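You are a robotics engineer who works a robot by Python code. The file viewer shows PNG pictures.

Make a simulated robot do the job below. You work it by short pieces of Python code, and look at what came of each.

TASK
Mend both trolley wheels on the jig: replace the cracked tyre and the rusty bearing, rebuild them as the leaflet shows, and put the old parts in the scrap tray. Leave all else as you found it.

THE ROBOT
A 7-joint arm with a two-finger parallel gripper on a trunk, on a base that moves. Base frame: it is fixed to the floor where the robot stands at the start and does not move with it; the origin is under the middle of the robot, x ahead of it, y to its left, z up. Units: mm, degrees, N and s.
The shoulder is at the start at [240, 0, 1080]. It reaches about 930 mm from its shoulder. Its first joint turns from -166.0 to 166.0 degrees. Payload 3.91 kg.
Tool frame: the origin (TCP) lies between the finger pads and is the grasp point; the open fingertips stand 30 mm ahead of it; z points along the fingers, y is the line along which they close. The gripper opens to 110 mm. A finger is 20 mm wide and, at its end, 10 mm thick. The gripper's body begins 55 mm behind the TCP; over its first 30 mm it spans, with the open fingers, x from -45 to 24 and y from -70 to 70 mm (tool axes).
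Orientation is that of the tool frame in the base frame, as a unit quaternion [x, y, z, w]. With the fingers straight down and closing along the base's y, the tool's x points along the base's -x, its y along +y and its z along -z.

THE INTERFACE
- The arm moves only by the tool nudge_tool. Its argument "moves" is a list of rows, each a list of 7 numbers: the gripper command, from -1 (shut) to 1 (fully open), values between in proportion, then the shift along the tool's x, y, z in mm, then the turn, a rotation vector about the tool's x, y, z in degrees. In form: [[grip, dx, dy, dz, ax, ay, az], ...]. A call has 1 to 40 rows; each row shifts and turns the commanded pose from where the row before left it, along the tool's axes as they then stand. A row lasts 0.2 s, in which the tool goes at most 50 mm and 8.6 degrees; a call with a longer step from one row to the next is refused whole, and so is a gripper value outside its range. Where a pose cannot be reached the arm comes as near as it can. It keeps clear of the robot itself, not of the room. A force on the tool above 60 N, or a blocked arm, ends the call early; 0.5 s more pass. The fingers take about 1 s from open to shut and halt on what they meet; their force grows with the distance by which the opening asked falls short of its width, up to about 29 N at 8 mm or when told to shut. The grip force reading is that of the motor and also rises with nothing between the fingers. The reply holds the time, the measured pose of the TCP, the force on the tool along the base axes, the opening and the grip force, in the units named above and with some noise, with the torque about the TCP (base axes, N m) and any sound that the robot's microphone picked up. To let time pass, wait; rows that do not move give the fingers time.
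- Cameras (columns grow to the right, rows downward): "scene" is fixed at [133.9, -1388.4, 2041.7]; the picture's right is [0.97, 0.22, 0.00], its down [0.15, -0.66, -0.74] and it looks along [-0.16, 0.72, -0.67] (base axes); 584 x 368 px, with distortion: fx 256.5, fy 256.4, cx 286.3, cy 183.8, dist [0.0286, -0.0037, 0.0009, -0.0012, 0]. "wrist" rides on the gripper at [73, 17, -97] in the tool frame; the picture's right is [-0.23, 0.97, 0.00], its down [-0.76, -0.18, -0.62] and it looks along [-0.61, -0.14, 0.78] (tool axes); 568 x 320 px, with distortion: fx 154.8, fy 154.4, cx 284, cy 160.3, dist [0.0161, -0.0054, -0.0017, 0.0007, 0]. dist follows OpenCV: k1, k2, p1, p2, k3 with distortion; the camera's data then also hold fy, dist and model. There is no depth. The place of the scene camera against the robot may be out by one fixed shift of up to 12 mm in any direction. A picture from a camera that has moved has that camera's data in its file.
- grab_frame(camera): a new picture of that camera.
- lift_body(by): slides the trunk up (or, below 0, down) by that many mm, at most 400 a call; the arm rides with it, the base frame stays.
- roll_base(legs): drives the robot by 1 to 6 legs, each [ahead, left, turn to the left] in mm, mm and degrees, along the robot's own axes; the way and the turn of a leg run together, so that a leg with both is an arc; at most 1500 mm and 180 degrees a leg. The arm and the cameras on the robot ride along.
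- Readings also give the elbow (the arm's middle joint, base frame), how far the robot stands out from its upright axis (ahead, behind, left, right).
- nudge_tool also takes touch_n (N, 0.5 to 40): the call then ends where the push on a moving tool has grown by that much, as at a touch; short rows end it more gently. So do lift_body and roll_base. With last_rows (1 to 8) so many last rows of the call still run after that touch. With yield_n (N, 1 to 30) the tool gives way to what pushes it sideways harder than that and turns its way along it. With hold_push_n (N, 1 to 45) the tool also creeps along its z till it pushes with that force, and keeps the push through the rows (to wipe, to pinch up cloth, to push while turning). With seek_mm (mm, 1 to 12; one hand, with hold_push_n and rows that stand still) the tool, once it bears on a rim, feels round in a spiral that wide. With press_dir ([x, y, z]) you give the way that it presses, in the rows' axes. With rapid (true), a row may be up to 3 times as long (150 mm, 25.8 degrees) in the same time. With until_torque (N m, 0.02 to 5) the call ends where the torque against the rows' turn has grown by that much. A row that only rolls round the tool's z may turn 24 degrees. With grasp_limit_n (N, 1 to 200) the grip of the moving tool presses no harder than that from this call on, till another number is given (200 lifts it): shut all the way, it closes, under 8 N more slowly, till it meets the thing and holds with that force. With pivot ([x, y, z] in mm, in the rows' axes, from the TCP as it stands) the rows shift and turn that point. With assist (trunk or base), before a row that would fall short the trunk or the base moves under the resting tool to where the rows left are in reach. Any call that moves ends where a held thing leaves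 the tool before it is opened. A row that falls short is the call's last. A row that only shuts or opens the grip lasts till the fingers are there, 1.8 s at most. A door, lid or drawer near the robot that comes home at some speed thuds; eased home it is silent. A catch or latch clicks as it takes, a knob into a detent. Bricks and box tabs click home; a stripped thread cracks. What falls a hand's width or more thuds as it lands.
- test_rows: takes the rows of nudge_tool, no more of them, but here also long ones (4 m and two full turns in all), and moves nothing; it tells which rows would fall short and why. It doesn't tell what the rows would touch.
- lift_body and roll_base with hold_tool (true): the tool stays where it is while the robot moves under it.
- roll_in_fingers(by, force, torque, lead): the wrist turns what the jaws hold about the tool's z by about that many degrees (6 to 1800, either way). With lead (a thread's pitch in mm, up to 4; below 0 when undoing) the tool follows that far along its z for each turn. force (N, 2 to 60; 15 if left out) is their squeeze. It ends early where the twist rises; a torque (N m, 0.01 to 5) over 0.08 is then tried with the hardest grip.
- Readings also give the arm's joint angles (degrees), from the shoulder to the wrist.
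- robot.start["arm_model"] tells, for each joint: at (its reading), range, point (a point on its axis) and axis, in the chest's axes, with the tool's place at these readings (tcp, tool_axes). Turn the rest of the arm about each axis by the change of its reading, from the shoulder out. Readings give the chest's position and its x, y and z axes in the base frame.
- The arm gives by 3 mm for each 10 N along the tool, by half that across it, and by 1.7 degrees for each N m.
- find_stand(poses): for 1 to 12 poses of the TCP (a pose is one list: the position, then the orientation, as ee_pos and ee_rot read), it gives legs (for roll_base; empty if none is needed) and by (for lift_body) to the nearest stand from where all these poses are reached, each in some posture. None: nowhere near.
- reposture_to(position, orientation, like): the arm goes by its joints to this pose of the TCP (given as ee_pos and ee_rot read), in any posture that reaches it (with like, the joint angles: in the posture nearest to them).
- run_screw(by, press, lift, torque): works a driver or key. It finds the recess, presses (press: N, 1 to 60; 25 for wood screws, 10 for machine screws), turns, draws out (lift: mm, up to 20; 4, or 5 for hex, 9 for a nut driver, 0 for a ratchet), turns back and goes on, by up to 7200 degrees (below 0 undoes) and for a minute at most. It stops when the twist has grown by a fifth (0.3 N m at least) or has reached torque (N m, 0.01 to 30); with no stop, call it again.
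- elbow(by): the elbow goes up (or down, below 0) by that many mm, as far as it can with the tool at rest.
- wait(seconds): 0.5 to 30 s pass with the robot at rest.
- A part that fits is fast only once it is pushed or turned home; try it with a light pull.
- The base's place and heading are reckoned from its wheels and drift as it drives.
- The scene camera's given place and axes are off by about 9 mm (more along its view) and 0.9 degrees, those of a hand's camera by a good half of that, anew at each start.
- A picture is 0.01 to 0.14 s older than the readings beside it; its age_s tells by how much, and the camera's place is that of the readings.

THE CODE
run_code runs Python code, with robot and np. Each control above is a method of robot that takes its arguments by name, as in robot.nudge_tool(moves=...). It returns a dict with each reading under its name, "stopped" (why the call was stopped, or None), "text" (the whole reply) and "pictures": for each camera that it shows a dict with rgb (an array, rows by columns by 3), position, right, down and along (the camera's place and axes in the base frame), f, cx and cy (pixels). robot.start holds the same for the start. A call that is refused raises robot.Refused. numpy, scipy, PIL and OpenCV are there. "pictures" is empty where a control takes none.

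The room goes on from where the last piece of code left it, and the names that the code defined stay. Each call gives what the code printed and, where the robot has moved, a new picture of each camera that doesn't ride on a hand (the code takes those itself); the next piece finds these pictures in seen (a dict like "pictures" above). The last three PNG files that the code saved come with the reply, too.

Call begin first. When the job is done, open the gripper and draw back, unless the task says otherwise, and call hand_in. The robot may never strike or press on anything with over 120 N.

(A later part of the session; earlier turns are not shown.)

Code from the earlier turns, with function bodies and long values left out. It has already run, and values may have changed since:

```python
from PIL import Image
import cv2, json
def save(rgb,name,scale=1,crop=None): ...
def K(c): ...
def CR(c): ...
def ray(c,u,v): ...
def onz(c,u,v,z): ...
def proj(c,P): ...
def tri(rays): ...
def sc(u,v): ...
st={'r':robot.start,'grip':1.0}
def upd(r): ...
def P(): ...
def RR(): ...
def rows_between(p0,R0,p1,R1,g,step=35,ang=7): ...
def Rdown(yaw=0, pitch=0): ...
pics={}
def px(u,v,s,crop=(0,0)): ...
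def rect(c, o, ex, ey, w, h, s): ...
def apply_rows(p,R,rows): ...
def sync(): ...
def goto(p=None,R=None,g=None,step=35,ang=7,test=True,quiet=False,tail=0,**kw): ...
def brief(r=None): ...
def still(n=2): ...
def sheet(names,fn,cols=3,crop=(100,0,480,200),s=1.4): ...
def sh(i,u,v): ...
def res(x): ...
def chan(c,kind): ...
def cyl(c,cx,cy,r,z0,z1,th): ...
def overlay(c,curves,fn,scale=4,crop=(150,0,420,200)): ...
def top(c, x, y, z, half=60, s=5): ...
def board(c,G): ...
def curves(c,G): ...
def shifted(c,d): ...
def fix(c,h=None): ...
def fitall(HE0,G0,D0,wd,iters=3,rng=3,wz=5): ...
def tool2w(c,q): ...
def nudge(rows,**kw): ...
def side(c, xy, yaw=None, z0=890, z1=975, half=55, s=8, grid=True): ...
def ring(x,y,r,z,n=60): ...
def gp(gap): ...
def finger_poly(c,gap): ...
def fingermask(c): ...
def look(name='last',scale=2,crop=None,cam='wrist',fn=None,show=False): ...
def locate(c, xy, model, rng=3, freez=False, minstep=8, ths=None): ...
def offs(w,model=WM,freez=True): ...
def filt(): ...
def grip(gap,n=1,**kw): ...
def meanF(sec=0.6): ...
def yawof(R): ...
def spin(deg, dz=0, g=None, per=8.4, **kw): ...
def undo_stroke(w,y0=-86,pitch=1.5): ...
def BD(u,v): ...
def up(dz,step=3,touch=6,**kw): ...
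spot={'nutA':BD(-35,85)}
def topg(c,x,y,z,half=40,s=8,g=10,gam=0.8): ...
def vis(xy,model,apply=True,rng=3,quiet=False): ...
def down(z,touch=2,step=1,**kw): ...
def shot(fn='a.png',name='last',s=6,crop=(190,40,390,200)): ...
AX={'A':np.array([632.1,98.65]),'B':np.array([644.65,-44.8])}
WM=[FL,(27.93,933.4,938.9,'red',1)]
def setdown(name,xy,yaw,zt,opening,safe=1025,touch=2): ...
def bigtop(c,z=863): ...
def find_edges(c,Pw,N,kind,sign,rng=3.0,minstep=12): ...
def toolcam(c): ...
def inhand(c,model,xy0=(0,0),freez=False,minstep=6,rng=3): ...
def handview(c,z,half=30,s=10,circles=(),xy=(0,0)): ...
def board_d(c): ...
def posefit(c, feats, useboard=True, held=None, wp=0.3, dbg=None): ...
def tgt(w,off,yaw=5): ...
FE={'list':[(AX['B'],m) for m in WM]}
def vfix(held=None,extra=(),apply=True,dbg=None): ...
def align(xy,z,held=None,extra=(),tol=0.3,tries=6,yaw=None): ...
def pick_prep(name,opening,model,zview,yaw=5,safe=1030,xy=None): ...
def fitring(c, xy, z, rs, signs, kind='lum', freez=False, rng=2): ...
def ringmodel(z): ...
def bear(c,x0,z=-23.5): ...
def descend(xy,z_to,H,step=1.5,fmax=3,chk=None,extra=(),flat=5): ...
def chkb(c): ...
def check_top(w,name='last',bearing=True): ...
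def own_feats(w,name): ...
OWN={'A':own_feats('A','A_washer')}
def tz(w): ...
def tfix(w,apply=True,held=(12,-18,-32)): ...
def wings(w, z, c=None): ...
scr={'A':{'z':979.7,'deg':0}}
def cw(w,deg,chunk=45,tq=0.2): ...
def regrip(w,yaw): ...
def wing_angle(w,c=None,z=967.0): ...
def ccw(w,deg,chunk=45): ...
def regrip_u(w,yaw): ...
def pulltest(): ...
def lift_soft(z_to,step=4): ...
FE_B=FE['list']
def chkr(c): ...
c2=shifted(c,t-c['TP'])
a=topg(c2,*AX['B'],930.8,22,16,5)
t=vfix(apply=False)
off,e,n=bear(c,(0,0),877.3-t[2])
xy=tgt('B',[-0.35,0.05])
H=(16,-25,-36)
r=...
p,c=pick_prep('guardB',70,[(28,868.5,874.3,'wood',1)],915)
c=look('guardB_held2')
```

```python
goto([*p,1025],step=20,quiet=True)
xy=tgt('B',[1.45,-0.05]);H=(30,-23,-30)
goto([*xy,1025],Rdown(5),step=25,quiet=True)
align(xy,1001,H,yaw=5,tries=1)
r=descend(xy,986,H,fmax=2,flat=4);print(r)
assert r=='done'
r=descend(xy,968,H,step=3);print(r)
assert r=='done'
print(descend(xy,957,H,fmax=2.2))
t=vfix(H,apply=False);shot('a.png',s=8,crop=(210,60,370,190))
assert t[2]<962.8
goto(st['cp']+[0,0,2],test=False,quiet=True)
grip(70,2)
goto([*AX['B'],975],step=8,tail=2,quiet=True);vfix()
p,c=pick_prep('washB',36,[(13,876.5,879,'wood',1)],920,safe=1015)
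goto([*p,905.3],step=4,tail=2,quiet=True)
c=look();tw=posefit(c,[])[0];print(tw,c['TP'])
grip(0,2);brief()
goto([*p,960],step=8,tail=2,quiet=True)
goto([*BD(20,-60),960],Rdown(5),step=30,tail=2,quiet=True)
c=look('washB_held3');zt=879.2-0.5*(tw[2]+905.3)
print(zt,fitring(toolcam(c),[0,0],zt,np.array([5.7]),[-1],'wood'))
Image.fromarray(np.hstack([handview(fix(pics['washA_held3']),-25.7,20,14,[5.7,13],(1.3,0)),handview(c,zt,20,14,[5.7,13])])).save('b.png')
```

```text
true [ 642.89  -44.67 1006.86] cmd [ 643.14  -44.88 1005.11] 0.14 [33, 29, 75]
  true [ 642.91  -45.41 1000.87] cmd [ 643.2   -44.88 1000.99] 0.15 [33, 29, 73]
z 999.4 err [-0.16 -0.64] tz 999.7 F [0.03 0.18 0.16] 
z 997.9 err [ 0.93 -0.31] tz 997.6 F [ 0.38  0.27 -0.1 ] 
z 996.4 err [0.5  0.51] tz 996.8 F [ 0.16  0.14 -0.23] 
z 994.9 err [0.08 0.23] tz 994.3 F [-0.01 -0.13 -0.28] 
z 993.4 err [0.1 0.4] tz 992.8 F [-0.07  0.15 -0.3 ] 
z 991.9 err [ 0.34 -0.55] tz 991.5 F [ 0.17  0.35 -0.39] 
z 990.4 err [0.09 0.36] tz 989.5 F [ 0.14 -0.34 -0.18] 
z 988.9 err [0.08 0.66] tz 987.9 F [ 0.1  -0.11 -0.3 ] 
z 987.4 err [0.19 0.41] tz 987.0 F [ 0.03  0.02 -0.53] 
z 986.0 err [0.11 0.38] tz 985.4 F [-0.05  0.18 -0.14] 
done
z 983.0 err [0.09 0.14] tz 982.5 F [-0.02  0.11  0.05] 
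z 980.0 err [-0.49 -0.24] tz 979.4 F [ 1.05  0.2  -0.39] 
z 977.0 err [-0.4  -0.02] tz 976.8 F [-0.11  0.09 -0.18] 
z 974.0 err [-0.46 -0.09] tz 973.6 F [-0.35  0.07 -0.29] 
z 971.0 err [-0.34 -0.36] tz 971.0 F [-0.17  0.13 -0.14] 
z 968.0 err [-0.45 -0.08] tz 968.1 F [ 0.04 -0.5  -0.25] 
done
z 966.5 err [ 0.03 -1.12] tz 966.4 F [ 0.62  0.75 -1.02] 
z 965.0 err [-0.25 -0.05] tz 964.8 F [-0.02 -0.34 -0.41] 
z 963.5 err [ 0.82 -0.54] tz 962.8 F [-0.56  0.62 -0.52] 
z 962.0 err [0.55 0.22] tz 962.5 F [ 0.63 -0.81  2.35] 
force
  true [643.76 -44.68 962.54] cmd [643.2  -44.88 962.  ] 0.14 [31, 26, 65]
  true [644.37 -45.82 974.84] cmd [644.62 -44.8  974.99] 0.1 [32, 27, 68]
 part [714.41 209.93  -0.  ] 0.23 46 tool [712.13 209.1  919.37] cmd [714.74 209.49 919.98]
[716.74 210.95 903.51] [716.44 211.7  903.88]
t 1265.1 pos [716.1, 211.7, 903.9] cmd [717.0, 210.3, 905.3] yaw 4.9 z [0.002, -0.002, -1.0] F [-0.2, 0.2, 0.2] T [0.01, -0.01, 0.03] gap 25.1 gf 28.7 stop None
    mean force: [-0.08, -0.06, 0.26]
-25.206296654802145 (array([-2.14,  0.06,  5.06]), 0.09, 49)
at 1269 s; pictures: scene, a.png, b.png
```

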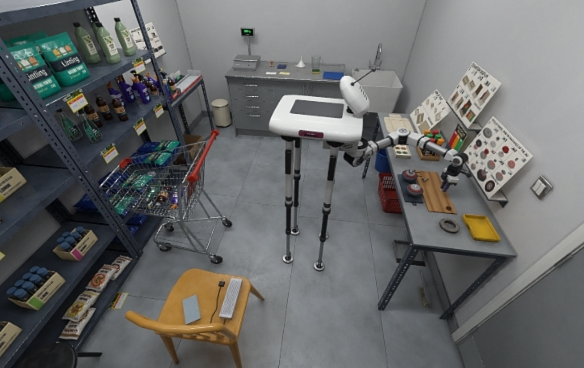

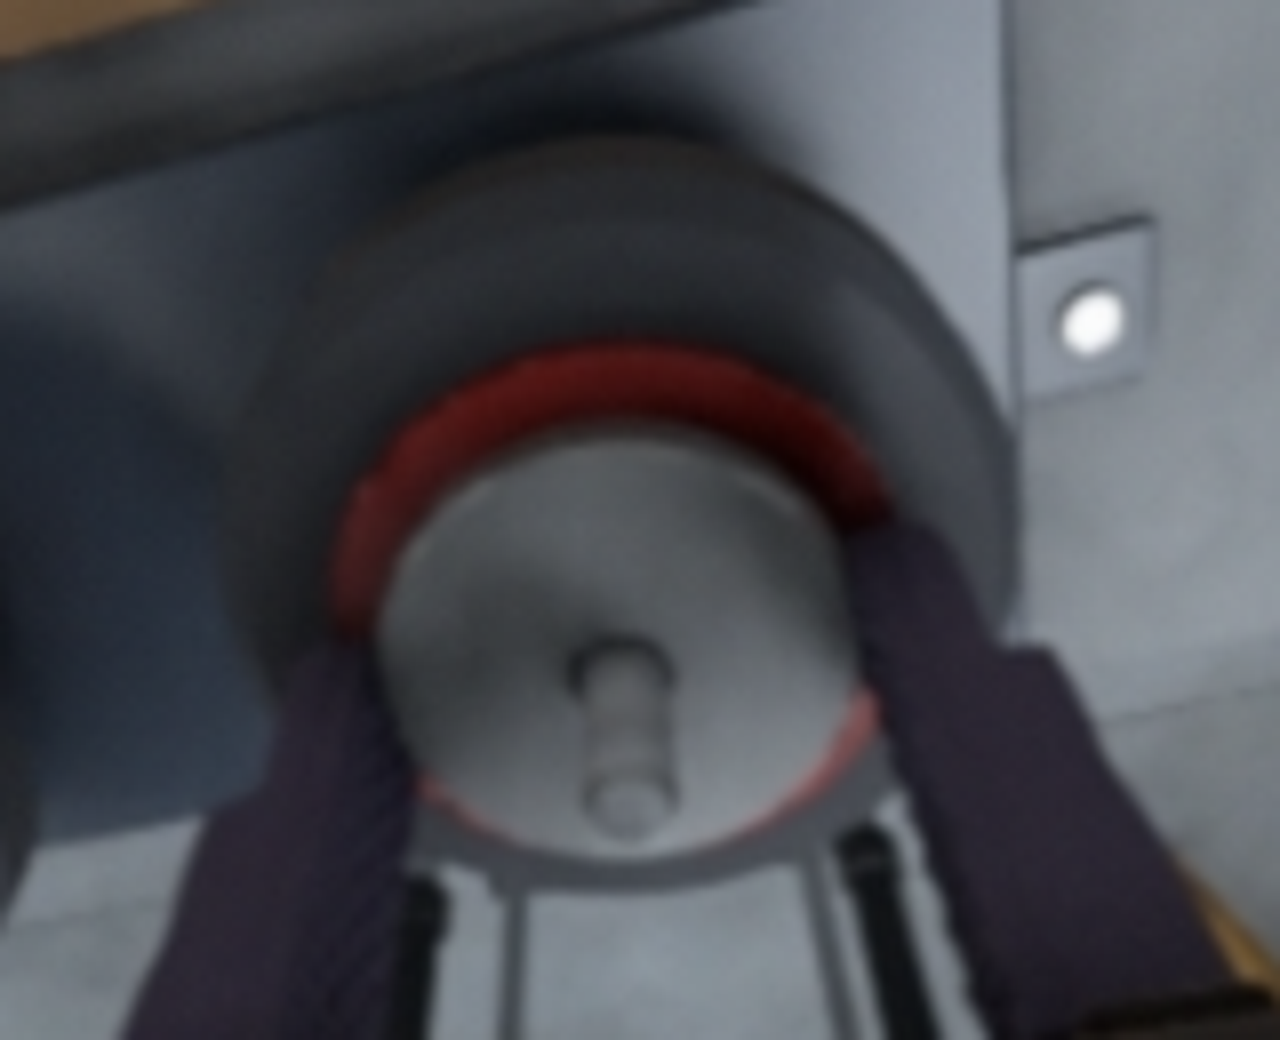

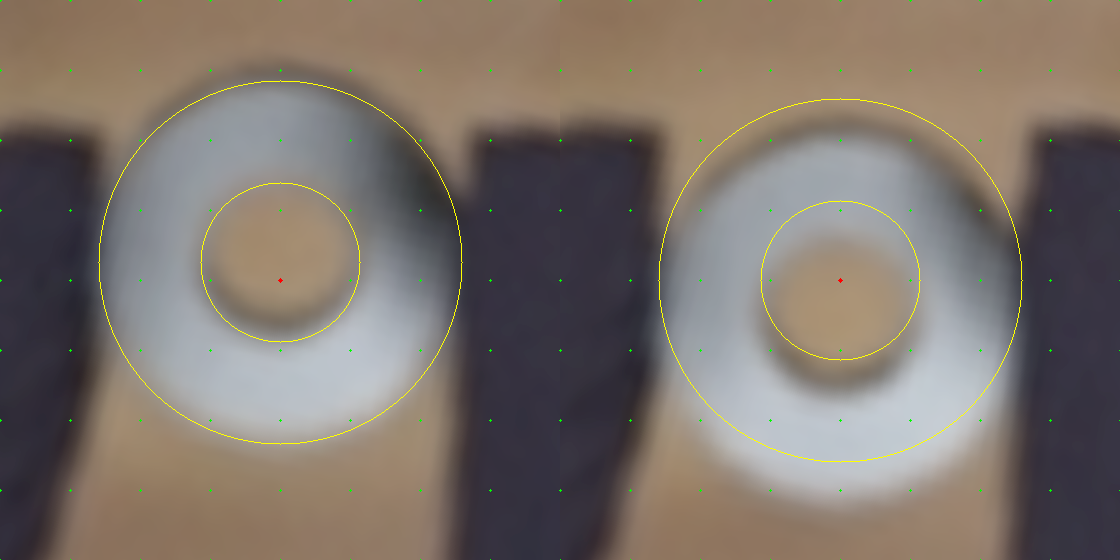

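```python
goto([*st['cp'][:2],1020],step=25,quiet=True)
xy=tgt('B',[-2.5,0.05]);H=(15,-24,-30)
goto([*xy,1020],Rdown(5),step=25,quiet=True)
align(xy,1000,H,yaw=5,tries=1)
r=descend(xy,986,H,fmax=1.5,flat=3.5);print(r)
assert r=='done'
r=descend(xy,973,H,step=3,fmax=2,flat=4);print(r)
assert r=='done'
print(descend(xy,966,H,fmax=1.5))
t=vfix(H,apply=False);assert t[2]<970.5
goto(st['cp']+[0,0,1.5],test=False,quiet=True)
grip(40,2)
goto([*AX['B'],978],step=8,tail=2,quiet=True);vfix();shot('a.png','B_washer',s=8,crop=(210,60,370,190))
OWN['B']=own_feats('B','B_washer')
xy=np.array([744.8,121.6])
goto([*AX['B'],1020],quiet=True);goto([*xy,1020],Rdown(5),g=gp(40),quiet=True)
goto([*xy,905],step=20,tail=2,quiet=True)
c=look('nutB_pre');t=posefit(c,[]);print(t,c['TP'],st['cp'])
ims=[topg(c,*xy,z,30,9,5) for z in (880,893)]
nf=fitring(c,xy,880,np.array([5.5,10]),[1,-1]);print(nf)
Image.fromarray(np.hstack(ims)).save('b.png')
```

```text
true [ 647.34  -45.06 1003.37] cmd [ 647.12  -44.63 1003.91] 0.11 [33, 29, 78]
  true [647.14 -45.1  999.83] cmd [647.14 -44.63 999.98] 0.12 [33, 29, 78]
z 998.3 err [-0.12  0.47] tz 998.9 F [-0.09  0.19 -0.1 ] 
z 996.8 err [0.67 1.09] tz 997.2 F [-0.05 -0.05 -0.26] 
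z 995.3 err [-0.16  0.76] tz 995.3 F [ 0.05 -0.13 -0.02] 
z 993.8 err [ 0.03 -0.27] tz 994.4 F [-0.23 -0.18 -0.35] 
z 992.3 err [-0.25  0.65] tz 992.3 F [ 0.1   0.35 -0.41] 
z 990.8 err [-0.04 -0.27] tz 990.9 F [-0.02 -0.23  0.22] 
z 989.3 err [ 0.02 -0.54] tz 989.5 F [ 0.12 -0.43 -0.4 ] 
z 987.8 err [-0.17  0.42] tz 988.4 F [ 0.41 -0.89  0.17] 
z 986.3 err [-0.11  0.35] tz 986.0 F [ 0.32 -0.15  0.18] 
z 986.0 err [-0.09  0.33] tz 986.2 F [-0.05  0.05  0.29] 
done
z 983.0 err [-0.09  0.16] tz 983.5 F [0.3  0.14 0.1 ] 
z 980.0 err [-0.03 -0.12] tz 981.0 F [ 0.07 -0.13 -0.38] 
z 977.0 err [-0.15  0.13] tz 977.5 F [ 0.12 -0.26 -0.45] 
z 974.0 err [-0.16 -0.13] tz 974.8 F [-0.13  0.2  -0.13] 
z 973.0 err [-0.21 -0.17] tz 973.7 F [-0.3   0.22 -0.23] 
done
z 971.5 err [-0.03 -0.09] tz 971.5 F [-0.29  0.13 -0.65] 
z 970.0 err [ 0.61 -0.1 ] tz 970.8 F [-0.96 -0.07  0.14] 
z 968.5 err [ 0.59 -0.  ] tz 970.3 F [ 0.49 -0.19  3.92] 
force
  true [647.75 -44.72 970.44] cmd [647.14 -44.63 968.5 ] 0.13 [31, 26, 72]
  true [645.56 -44.88 977.55] cmd [644.67 -44.81 978.  ] 0.11 [32, 27, 72]
[645.31 -45.13   2.5 ] 0.07375216955840273 22
[643.16 -45.2   -2.18] 0.26561699082626045 20
(array([744.  , 122.66, 904.09]), 0.11424067985956421, [66]) [743.39 123.66 903.83] [744.77 121.64 904.97]
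(array([744.86, 123.61,   5.48,  10.02]), 0.07, 95)
at 1299 s; pictures: scene, a.png, b.png
```

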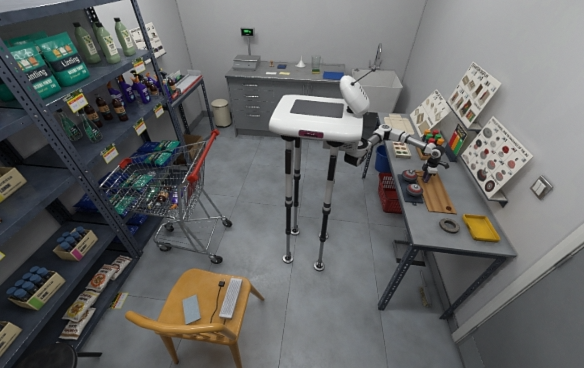

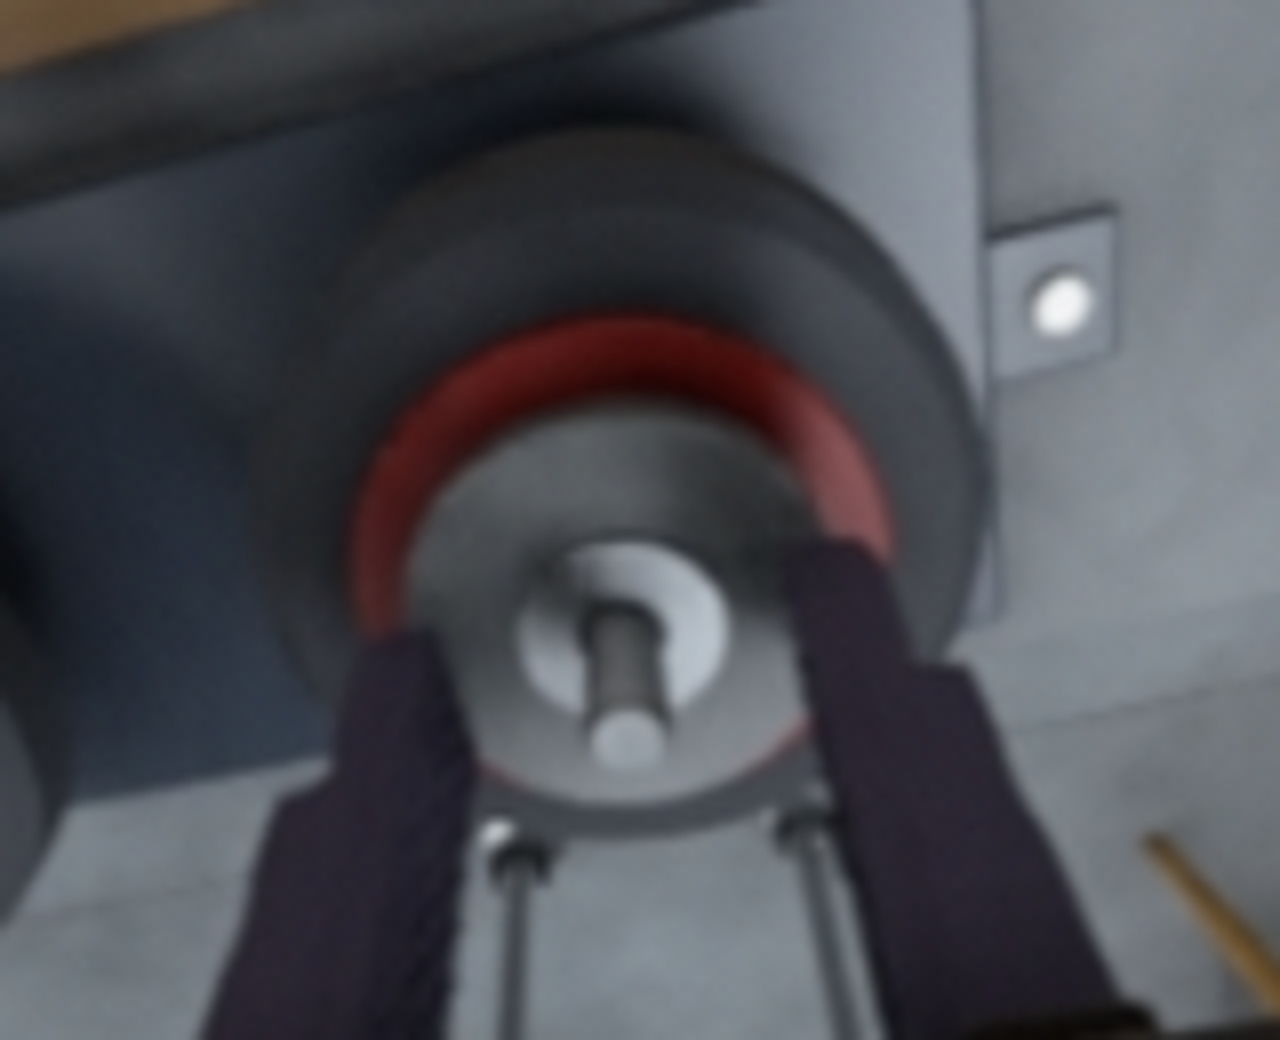

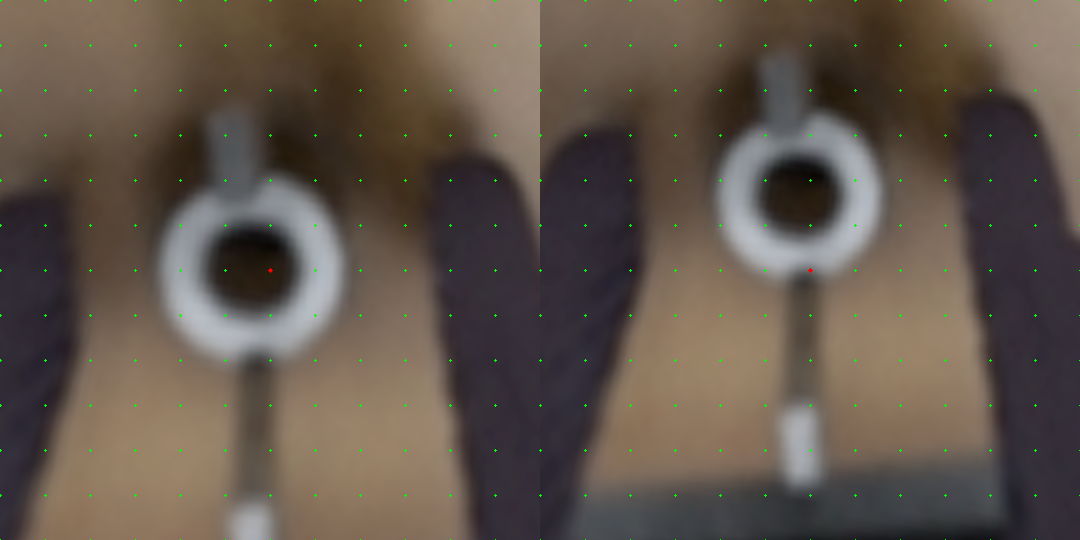

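```python
OWN['B']=[(AX['B'],m) for m in WM]
p=st['cp'][:2]+(nf[0][:2]-c['TP'][:2])
goto([*p,900.3],Rdown(3),step=3,tail=2,quiet=True)
c=look();tn=posefit(c,[])[0];print(tn,c['TP'])
grip(0,2);brief()
c=look('nutB_g');zt=880-tn[2]
goto([*p,930],step=8,tail=2,quiet=True)
o=fitring(toolcam(c),[0,0],zt,np.array([5.5,10]),[1,-1]);print(zt,o)
Image.fromarray(np.hstack([handview(c,zt,28,10,[5.5,10],o[0][:2]),handview(look(),zt,28,10,[5.5,10],o[0][:2])])).save('b.png')
goto([*p,1022],step=20,quiet=True)
xy=tgt('B',[o[0][0],0.5*o[0][1]],60);H=(12,-18,-32)
goto([*xy,1022],Rdown(60),step=25,quiet=True)
EX=OWN['B']
align(xy,1003,H,yaw=60,tries=1,extra=EX)
r=descend(xy,972,H,fmax=2,flat=4.5,extra=EX);print(r)
shot('a.png');
```

```text
[744.38 122.54 900.35] [743.5  121.95 900.18]
t 1300.8 pos [743.2, 122.0, 899.4] cmd [746.2, 121.6, 900.3] yaw 2.9 z [0.0, -0.002, -1.0] F [0.2, 0.4, -0.1] T [-0.03, 0.0, -0.03] gap 19.8 gf 29.0 stop None
    mean force: [-0.02, 0.02, 0.04]
-20.350330593993817 (array([ 0.83, -0.18,  5.5 ,  9.9 ]), 0.15, 67)
  true [ 643.74  -43.82 1007.08] cmd [ 644.08  -45.44 1007.02] 0.13 [21, 20, 31, 29, 58]
  true [ 644.08  -45.39 1002.26] cmd [ 644.15  -45.48 1002.99] 0.14 [21, 20, 31, 28, 57]
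z 1000.8 err [ 0.16 -0.74] tz 1001.1 F [ 0.45 -0.31 -0.58] 
z 999.3 err [ 0.21 -0.9 ] tz 1000.0 F [-0.18 -0.29 -0.15] 
z 997.8 err [0.   0.06] tz 999.0 F [-0.12 -0.48 -0.49] 
z 996.3 err [-0.08  0.18] tz 996.7 F [ 0.06  0.33 -0.88] 
z 994.8 err [-0.04  0.01] tz 995.6 F [-0.44 -0.17 -0.08] 
z 993.3 err [-0.01  0.12] tz 993.5 F [ 0.11 -0.11 -0.69] 
z 991.8 err [-0.05  0.21] tz 992.4 F [-0.58 -0.18 -0.37] 
z 990.3 err [ 0.06 -0.23] tz 990.8 F [ 0.45  0.22 -0.18] 
z 988.8 err [ 0.13 -0.24] tz 989.7 F [-0.31 -0.24 -0.53] 
z 987.3 err [ 0.13 -0.17] tz 988.1 F [-0.28 -0.07 -0.42] 
z 985.8 err [-0.33  0.03] tz 986.2 F [3.29 0.89 0.16] 
z 984.3 err [-0.48 -0.19] tz 984.8 F [3.31 1.15 0.45] 
z 982.8 err [-0.4   0.06] tz 982.7 F [3.8  0.8  0.55] 
z 981.3 err [ 0.04 -0.15] tz 981.2 F [ 4.24  0.44 -0.43] 
z 979.8 err [-0.   -0.16] tz 981.2 F [3.4  1.07 3.47] 
force
at 1323 s; pictures: scene, b.png, a.png
```

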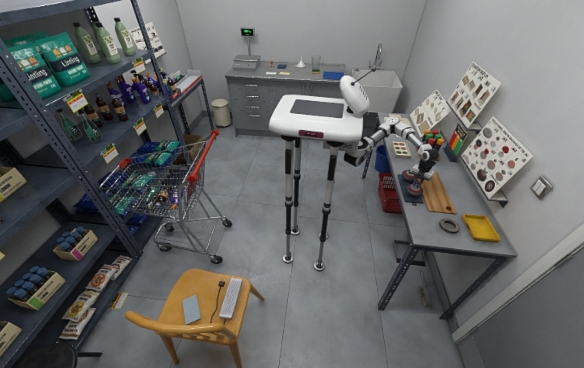

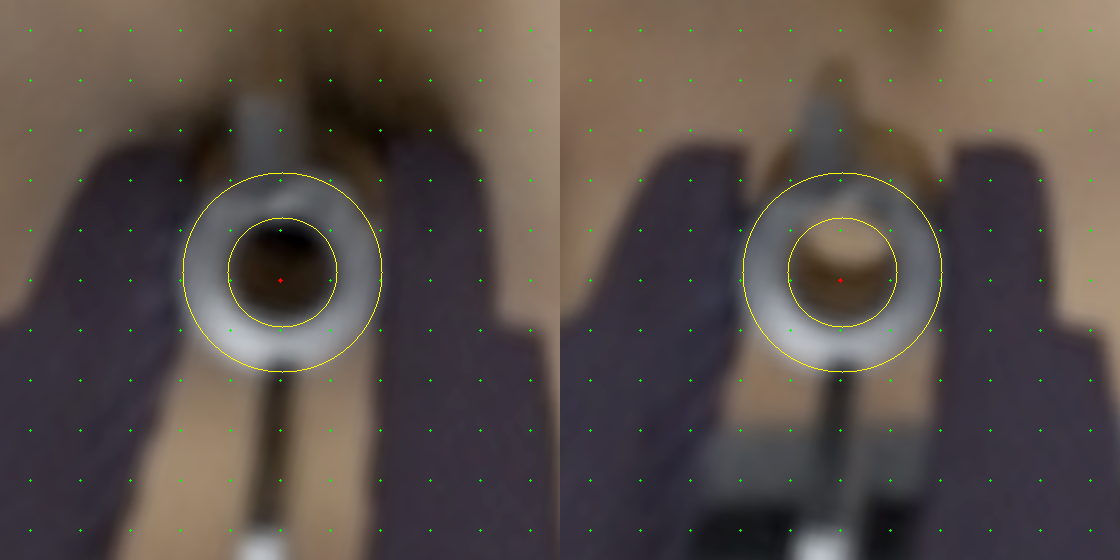

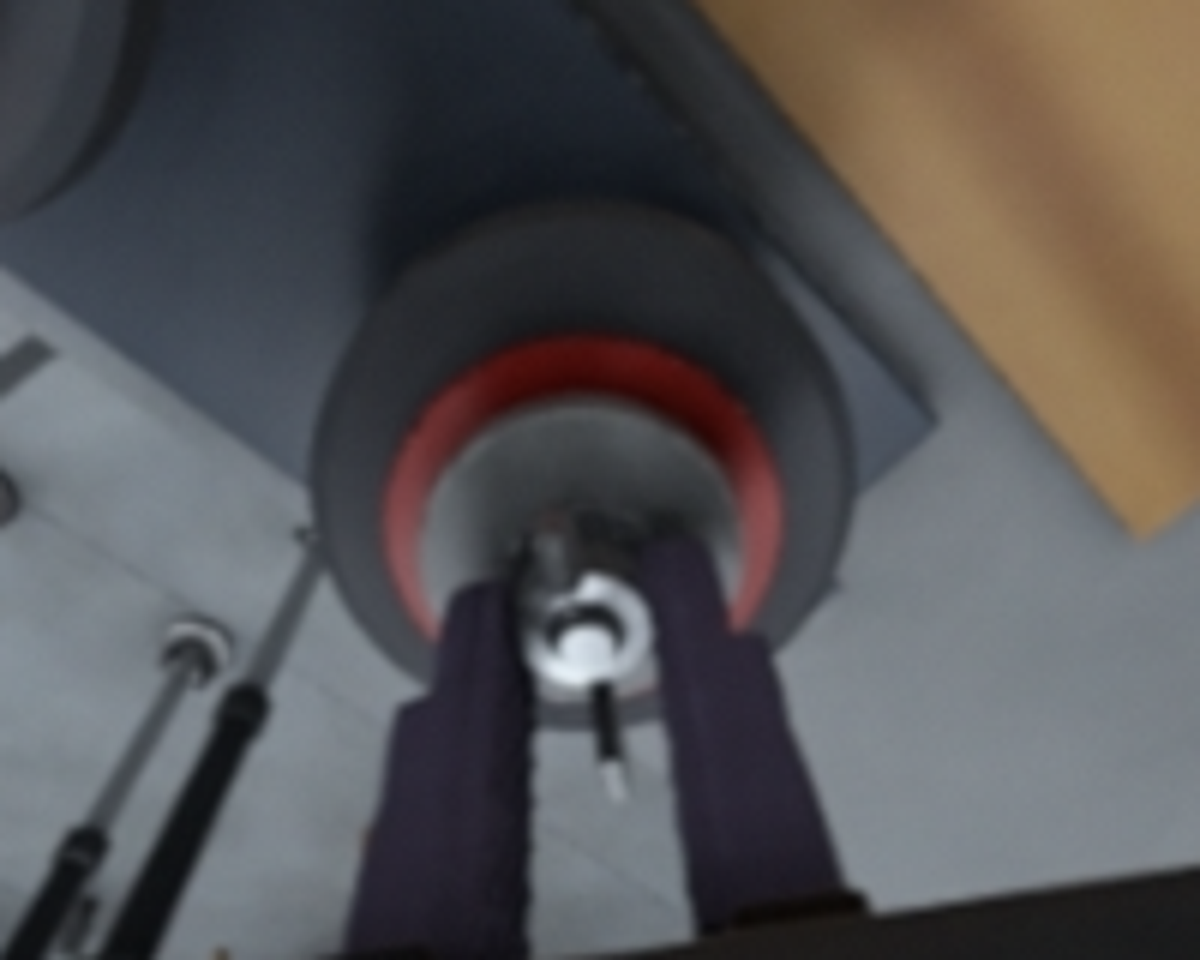

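```python
import inspect
print(st['cp'], scr)
r=robot.wait(seconds=0.5)
print(r['text'])
```

```text
[644.16 -45.47 979.76] {'A': {'z': 974.3, 'deg': 1309.285124078651}}
t: 1323.1
ee_pos: [644.2, -47.0, 981.9]
ee_rot: [0.866, 0.5, 0.002, -0.001]
contact_force: [3.5, 1.4, 1.8]
mean force: [2.9, 1.12, 2.43]
ft_torque: [0.03, -0.05, 0.03]
finger_gap: 19.8
grip_force: 29.1
joint angles: [-56.0, 106.3, 82.3, 120.3, 72.3, 88.5, -125.2]
elbow: [461.8, 263.9, 1182.5]
trunk travel left (down, up): [-595.0, 87.0]
robot x, y, heading: [-1.1, 0.2, 0.0]
stands out: [720.0, 340.0, 340.0, 340.0]
chest position: [139.8, 0.0, 1080.7]
chest axes: [[1.0, 0.0, 0.0], [0.0, 1.0, -0.0001], [0.0, 0.0001, 1.0]]
at 1323 s; pictures: scene
```

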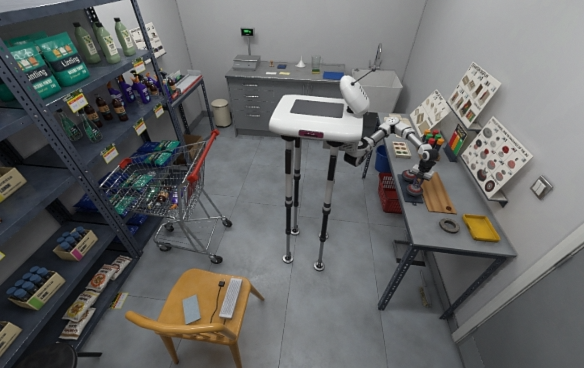

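```python
scr['B']={'z':981.0,'deg':0}
res=cw('B',148)
brief()
if res=='ok':
    free=pulltest()
    brief()
c=shot('a.png')
```

```text
deg 147 z 980.4 [(3.8, 3.0, -0.04, 19.8), (3.2, 3.0, 0.02, 19.8), (6.7, 4.3, 0.05, 19.8), (7.7, 0.6, 0.02, 19.8)]
t 1328.7 pos [644.4, -43.7, 980.5] cmd [644.2, -45.5, 979.1] yaw -87.6 z [0.003, 0.006, -1.0] F [4.4, 6.3, 0.6] T [0.18, -0.18, 0.02] gap 19.8 gf 28.7 stop None
  pull [ 3.88  5.82 -4.17] False
t 1329.9 pos [644.4, -43.7, 980.5] cmd [644.2, -45.5, 979.1] yaw -87.6 z [0.003, 0.006, -1.0] F [3.3, 6.3, 0.4] T [0.18, -0.15, 0.03] gap 19.8 gf 29.2 stop None
at 1330 s; pictures: scene, a.png
```

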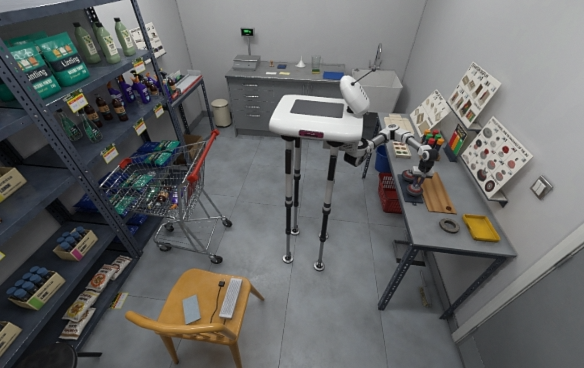

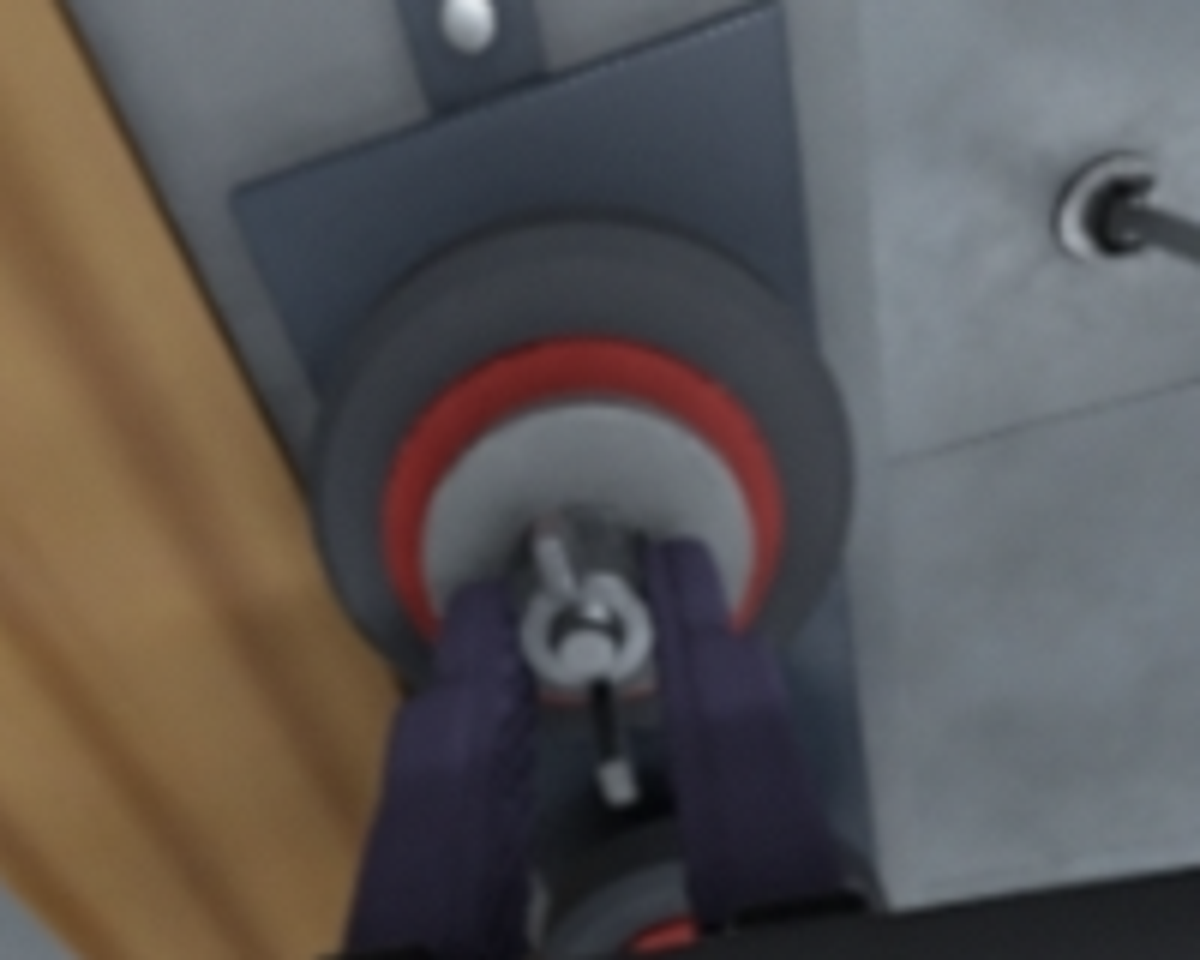

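```python
ok=regrip('B',92)
print(ok)
if ok:
    res=cw('B',180)
brief()
c=shot('a.png')
```

```text
regrip [645.6  -45.54 981.24] 20.1 [-2.4, 0.5, 0.1]
True
deg 327 z 979.6 [(2.7, 2.4, 0.08, 20.1), (0.4, -0.3, 0.03, 20.1), (3.1, 0.0, 0.04, 20.1), (3.0, 0.5, -0.04, 20.1)]
t 1343.1 pos [644.9, -44.6, 980.7] cmd [645.6, -45.5, 980.5] yaw -87.8 z [0.003, 0.0, -1.0] F [-1.2, 2.8, 0.5] T [0.03, 0.04, -0.04] gap 20.1 gf 29.5 stop None
at 1343 s; pictures: scene, a.png
```

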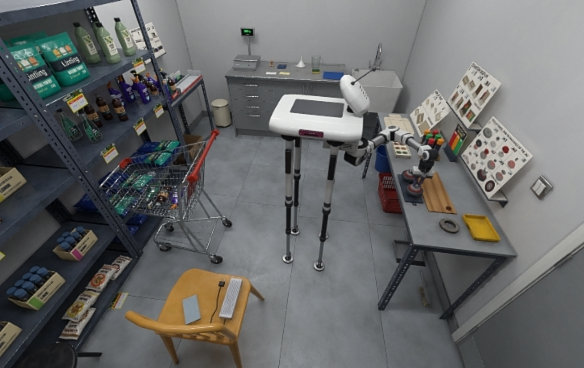

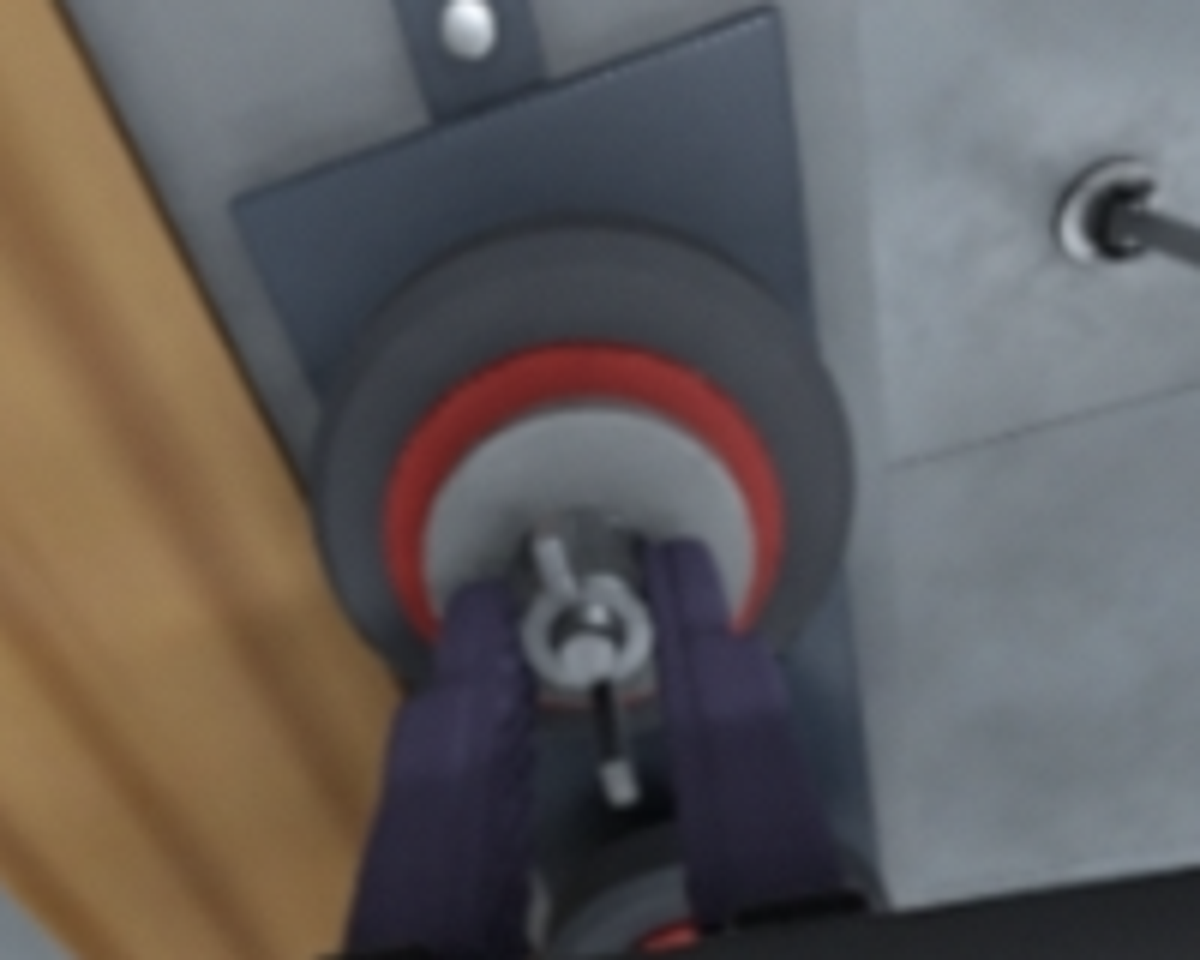

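```python
ims=[]
for k in range(3):
    if not regrip('B',92): print('bad regrip');break
    res=cw('B',180)
    c=look();ims.append(c['rgb'][90:200,240:340])
    if res!='ok': break
brief()
save(np.concatenate(ims,1),'a.png',4,None)
```

```text
regrip [644.7  -45.12 979.82] 20.0 [1.1, -0.5, 0.7]
deg 507 z 978.9 [(0.9, -0.5, 0.03, 20.0), (3.5, -0.8, 0.0, 20.0), (3.2, -0.8, 0.04, 20.0), (1.0, -2.1, 0.03, 20.0)]
 regrip [643.98 -44.86 979.07] 19.9 [2.6, -0.2, -0.2]
deg 687 z 978.1 [(2.6, 0.1, 0.04, 19.9), (0.7, -1.2, 0.07, 19.9), (0.4, 0.2, 0.03, 19.9), (1.9, -3.3, -0.03, 19.9)]
 regrip [644.37 -44.66 979.14] 19.7 [0.7, -0.4, 0.7]
deg 867 z 977.4 [(0.6, 0.1, 0.05, 19.7), (1.2, -0.1, 0.03, 19.7), (2.5, 0.4, 0.09, 19.7), (0.6, 0.5, 0.04, 19.7)]
t 1381.8 pos [644.2, -44.6, 977.4] cmd [644.4, -44.7, 978.4] yaw -88.1 z [0.003, 0.0, -1.0] F [-0.3, 0.5, 0.5] T [-0.03, 0.0, 0.04] gap 19.7 gf 28.7 stop None
at 1382 s; pictures: scene, a.png
```

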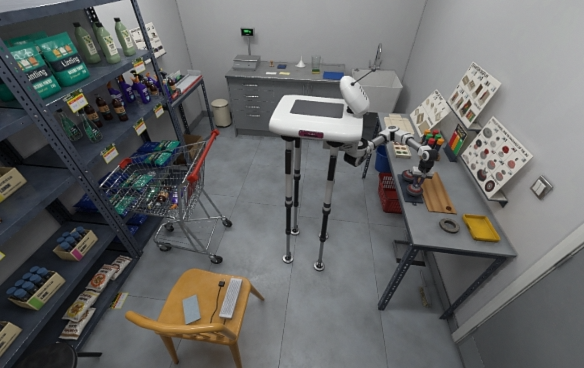

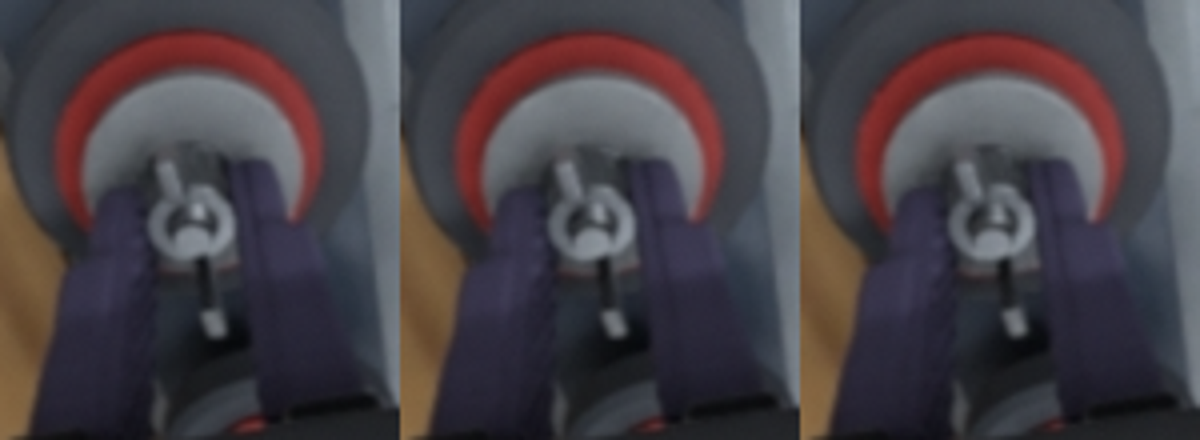

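```python
ims=[]
for k in range(3):
    if not regrip('B',92): print('bad regrip');break
    res=cw('B',180)
    c=look();ims.append(c['rgb'][90:200,240:340])
    if res!='ok': break
brief();print(scr)
save(np.concatenate(ims,1),'a.png',4,None)
```

```text
regrip [644.48 -44.7  976.66] 19.9 [0.4, 0.6, -0.5]
deg 1047 z 976.6 [(1.5, -0.4, 0.04, 19.9), (0.8, 0.2, 0.04, 19.9), (4.1, 0.4, 0.04, 19.9), (0.3, -2.9, 0.0, 19.9)]
 regrip [644.87 -45.56 976.75] 20.1 [-0.1, 0.0, 0.3]
deg 1227 z 975.9 [(3.5, -1.2, 0.03, 20.1), (3.3, -0.2, 0.04, 20.1), (3.7, -0.1, 0.03, 20.1), (1.9, 0.5, 0.02, 20.1)]
 regrip [645.78 -45.04 975.77] 19.7 [-3.4, -1.0, 0.1]
deg 1407 z 975.1 [(2.2, 0.1, 0.03, 19.7), (3.6, 0.9, 0.0, 19.6), (3.2, -0.2, 0.08, 19.6), (2.9, -0.1, 0.04, 19.6)]
t 1419.4 pos [644.2, -44.2, 975.4] cmd [645.8, -45.0, 975.0] yaw -87.9 z [-0.001, 0.004, -1.0] F [-1.8, 2.3, -0.1] T [0.04, 0.01, 0.04] gap 19.6 gf 28.9 stop None
{'A': {'z': 974.3, 'deg': 1309.285124078651}, 'B': {'z': 975.1377023284292, 'deg': 1406.951441176986}}
at 1419 s; pictures: scene, a.png
```

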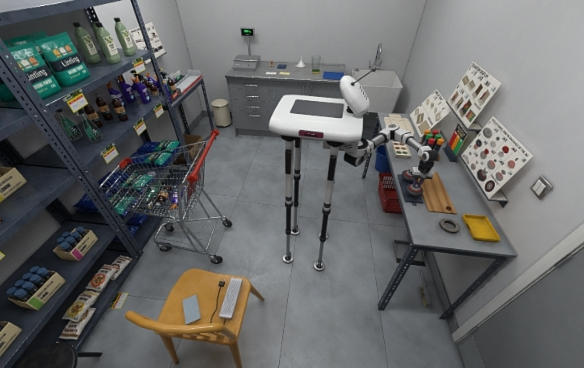

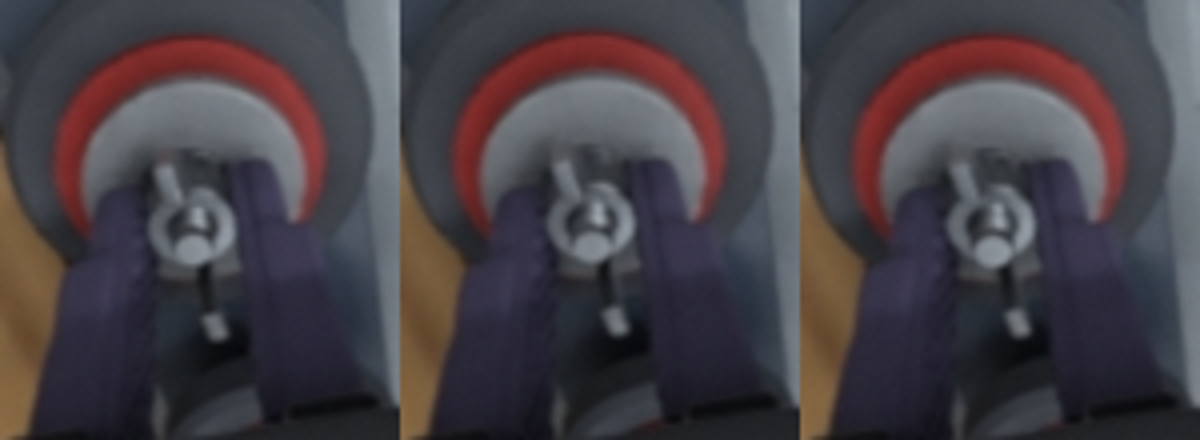

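```python
ok=regrip('B',92)
def stepcw(d):
    r=spin(-d); r=upd(robot.wait(seconds=0.5))
    F=np.array(r['mean force']);print('yaw %.1f'%yawof(RR()),'cmd %.1f'%yawof(st['cR']),'F',F,'T',r['ft_torque'],'gap',r['finger_gap'],r['stopped'])
    return r,F
if ok:
    for d in [8,8,8,5,4,4,4,4,4]:
        r,F=stepcw(d)
        if abs(r['ft_torque'][2])>0.3 or np.linalg.norm(F[:2])>10 or r['finger_gap']>22: break
c=shot('a.png')
```

```text
regrip [644.41 -44.91 974.9 ] 19.9 [1.2, 0.3, 0.8]
yaw 84.1 cmd 84.0 F [ 0.13 -0.19  0.27] T [0.01, 0.02, 0.04] gap 19.9 None
yaw 76.0 cmd 76.0 F [-0.1   0.06 -0.19] T [-0.03, 0.0, 0.05] gap 19.9 None
yaw 67.8 cmd 68.0 F [-0.29  0.06 -0.26] T [-0.01, 0.02, -0.02] gap 19.1 None
yaw 62.9 cmd 63.0 F [-0.5   0.35 -1.12] T [-0.01, -0.01, -0.09] gap 18.6 None
yaw 59.2 cmd 59.0 F [-0.5   0.2  -0.65] T [0.01, 0.02, 0.1] gap 18.6 None
yaw 55.4 cmd 55.0 F [-0.58 -0.09 -0.81] T [-0.03, 0.02, 0.11] gap 18.6 None
yaw 51.6 cmd 51.0 F [ 2.2   0.47 -0.44] T [0.02, -0.04, 0.17] gap 18.6 None
yaw 47.4 cmd 47.0 F [ 0.1  -0.07 -0.8 ] T [0.04, -0.02, 0.23] gap 18.6 None
yaw 43.7 cmd 43.0 F [ 2.51  0.41 -0.71] T [0.01, -0.07, 0.22] gap 18.7 None
at 1435 s; pictures: scene, a.png
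```

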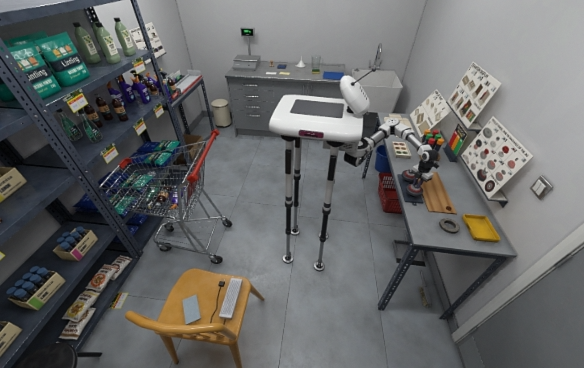

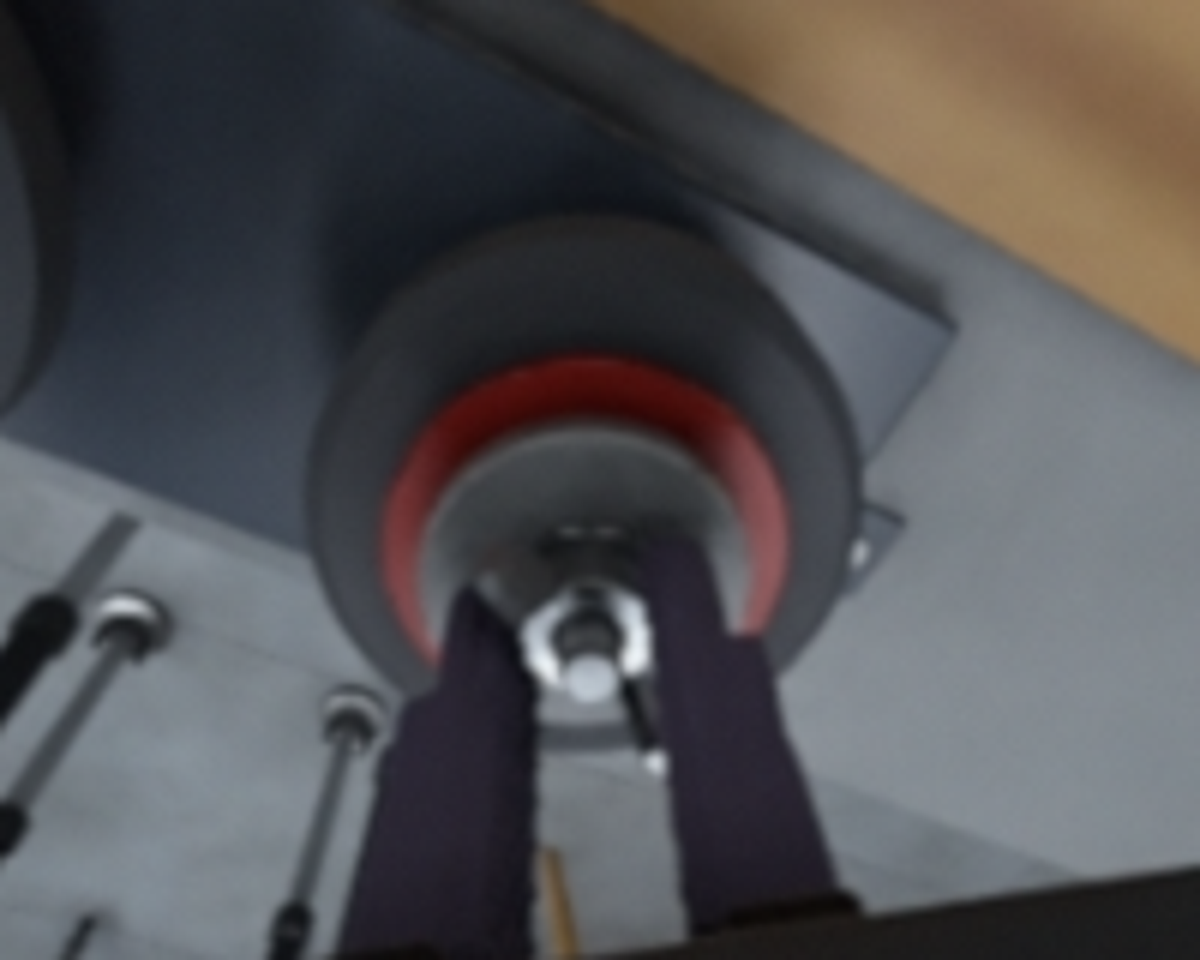

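```python
for k in range(10):
    r,F=stepcw(3)
    if r['ft_torque'][2]>0.41 or np.linalg.norm(F[:2])>10 or r['finger_gap']>22: break
c=shot('a.png')
```

```text
yaw 40.8 cmd 40.0 F [ 2.37  0.66 -0.75] T [0.01, -0.07, 0.27] gap 18.7 None
yaw 37.7 cmd 37.0 F [ 3.    0.41 -0.61] T [0.0, -0.13, 0.3] gap 18.7 None
yaw 34.7 cmd 34.0 F [ 2.9   0.7  -0.75] T [0.03, -0.05, 0.29] gap 18.7 None
yaw 31.7 cmd 31.0 F [ 2.43 -0.41 -0.68] T [0.03, -0.08, 0.32] gap 18.9 None
yaw 28.6 cmd 28.0 F [-0.22 -0.02 -0.03] T [-0.01, 0.01, 0.29] gap 19.0 None
yaw 25.4 cmd 25.0 F [-0.7   0.65 -0.2 ] T [0.03, 0.04, 0.24] gap 19.3 None
yaw 22.7 cmd 22.0 F [-0.21  0.19 -0.8 ] T [0.0, 0.04, 0.34] gap 20.0 None
yaw 20.4 cmd 19.0 F [-0.8  -0.45 -0.25] T [-0.01, -0.02, 0.69] gap 20.4 None
at 1443 s; pictures: scene, a.png
```

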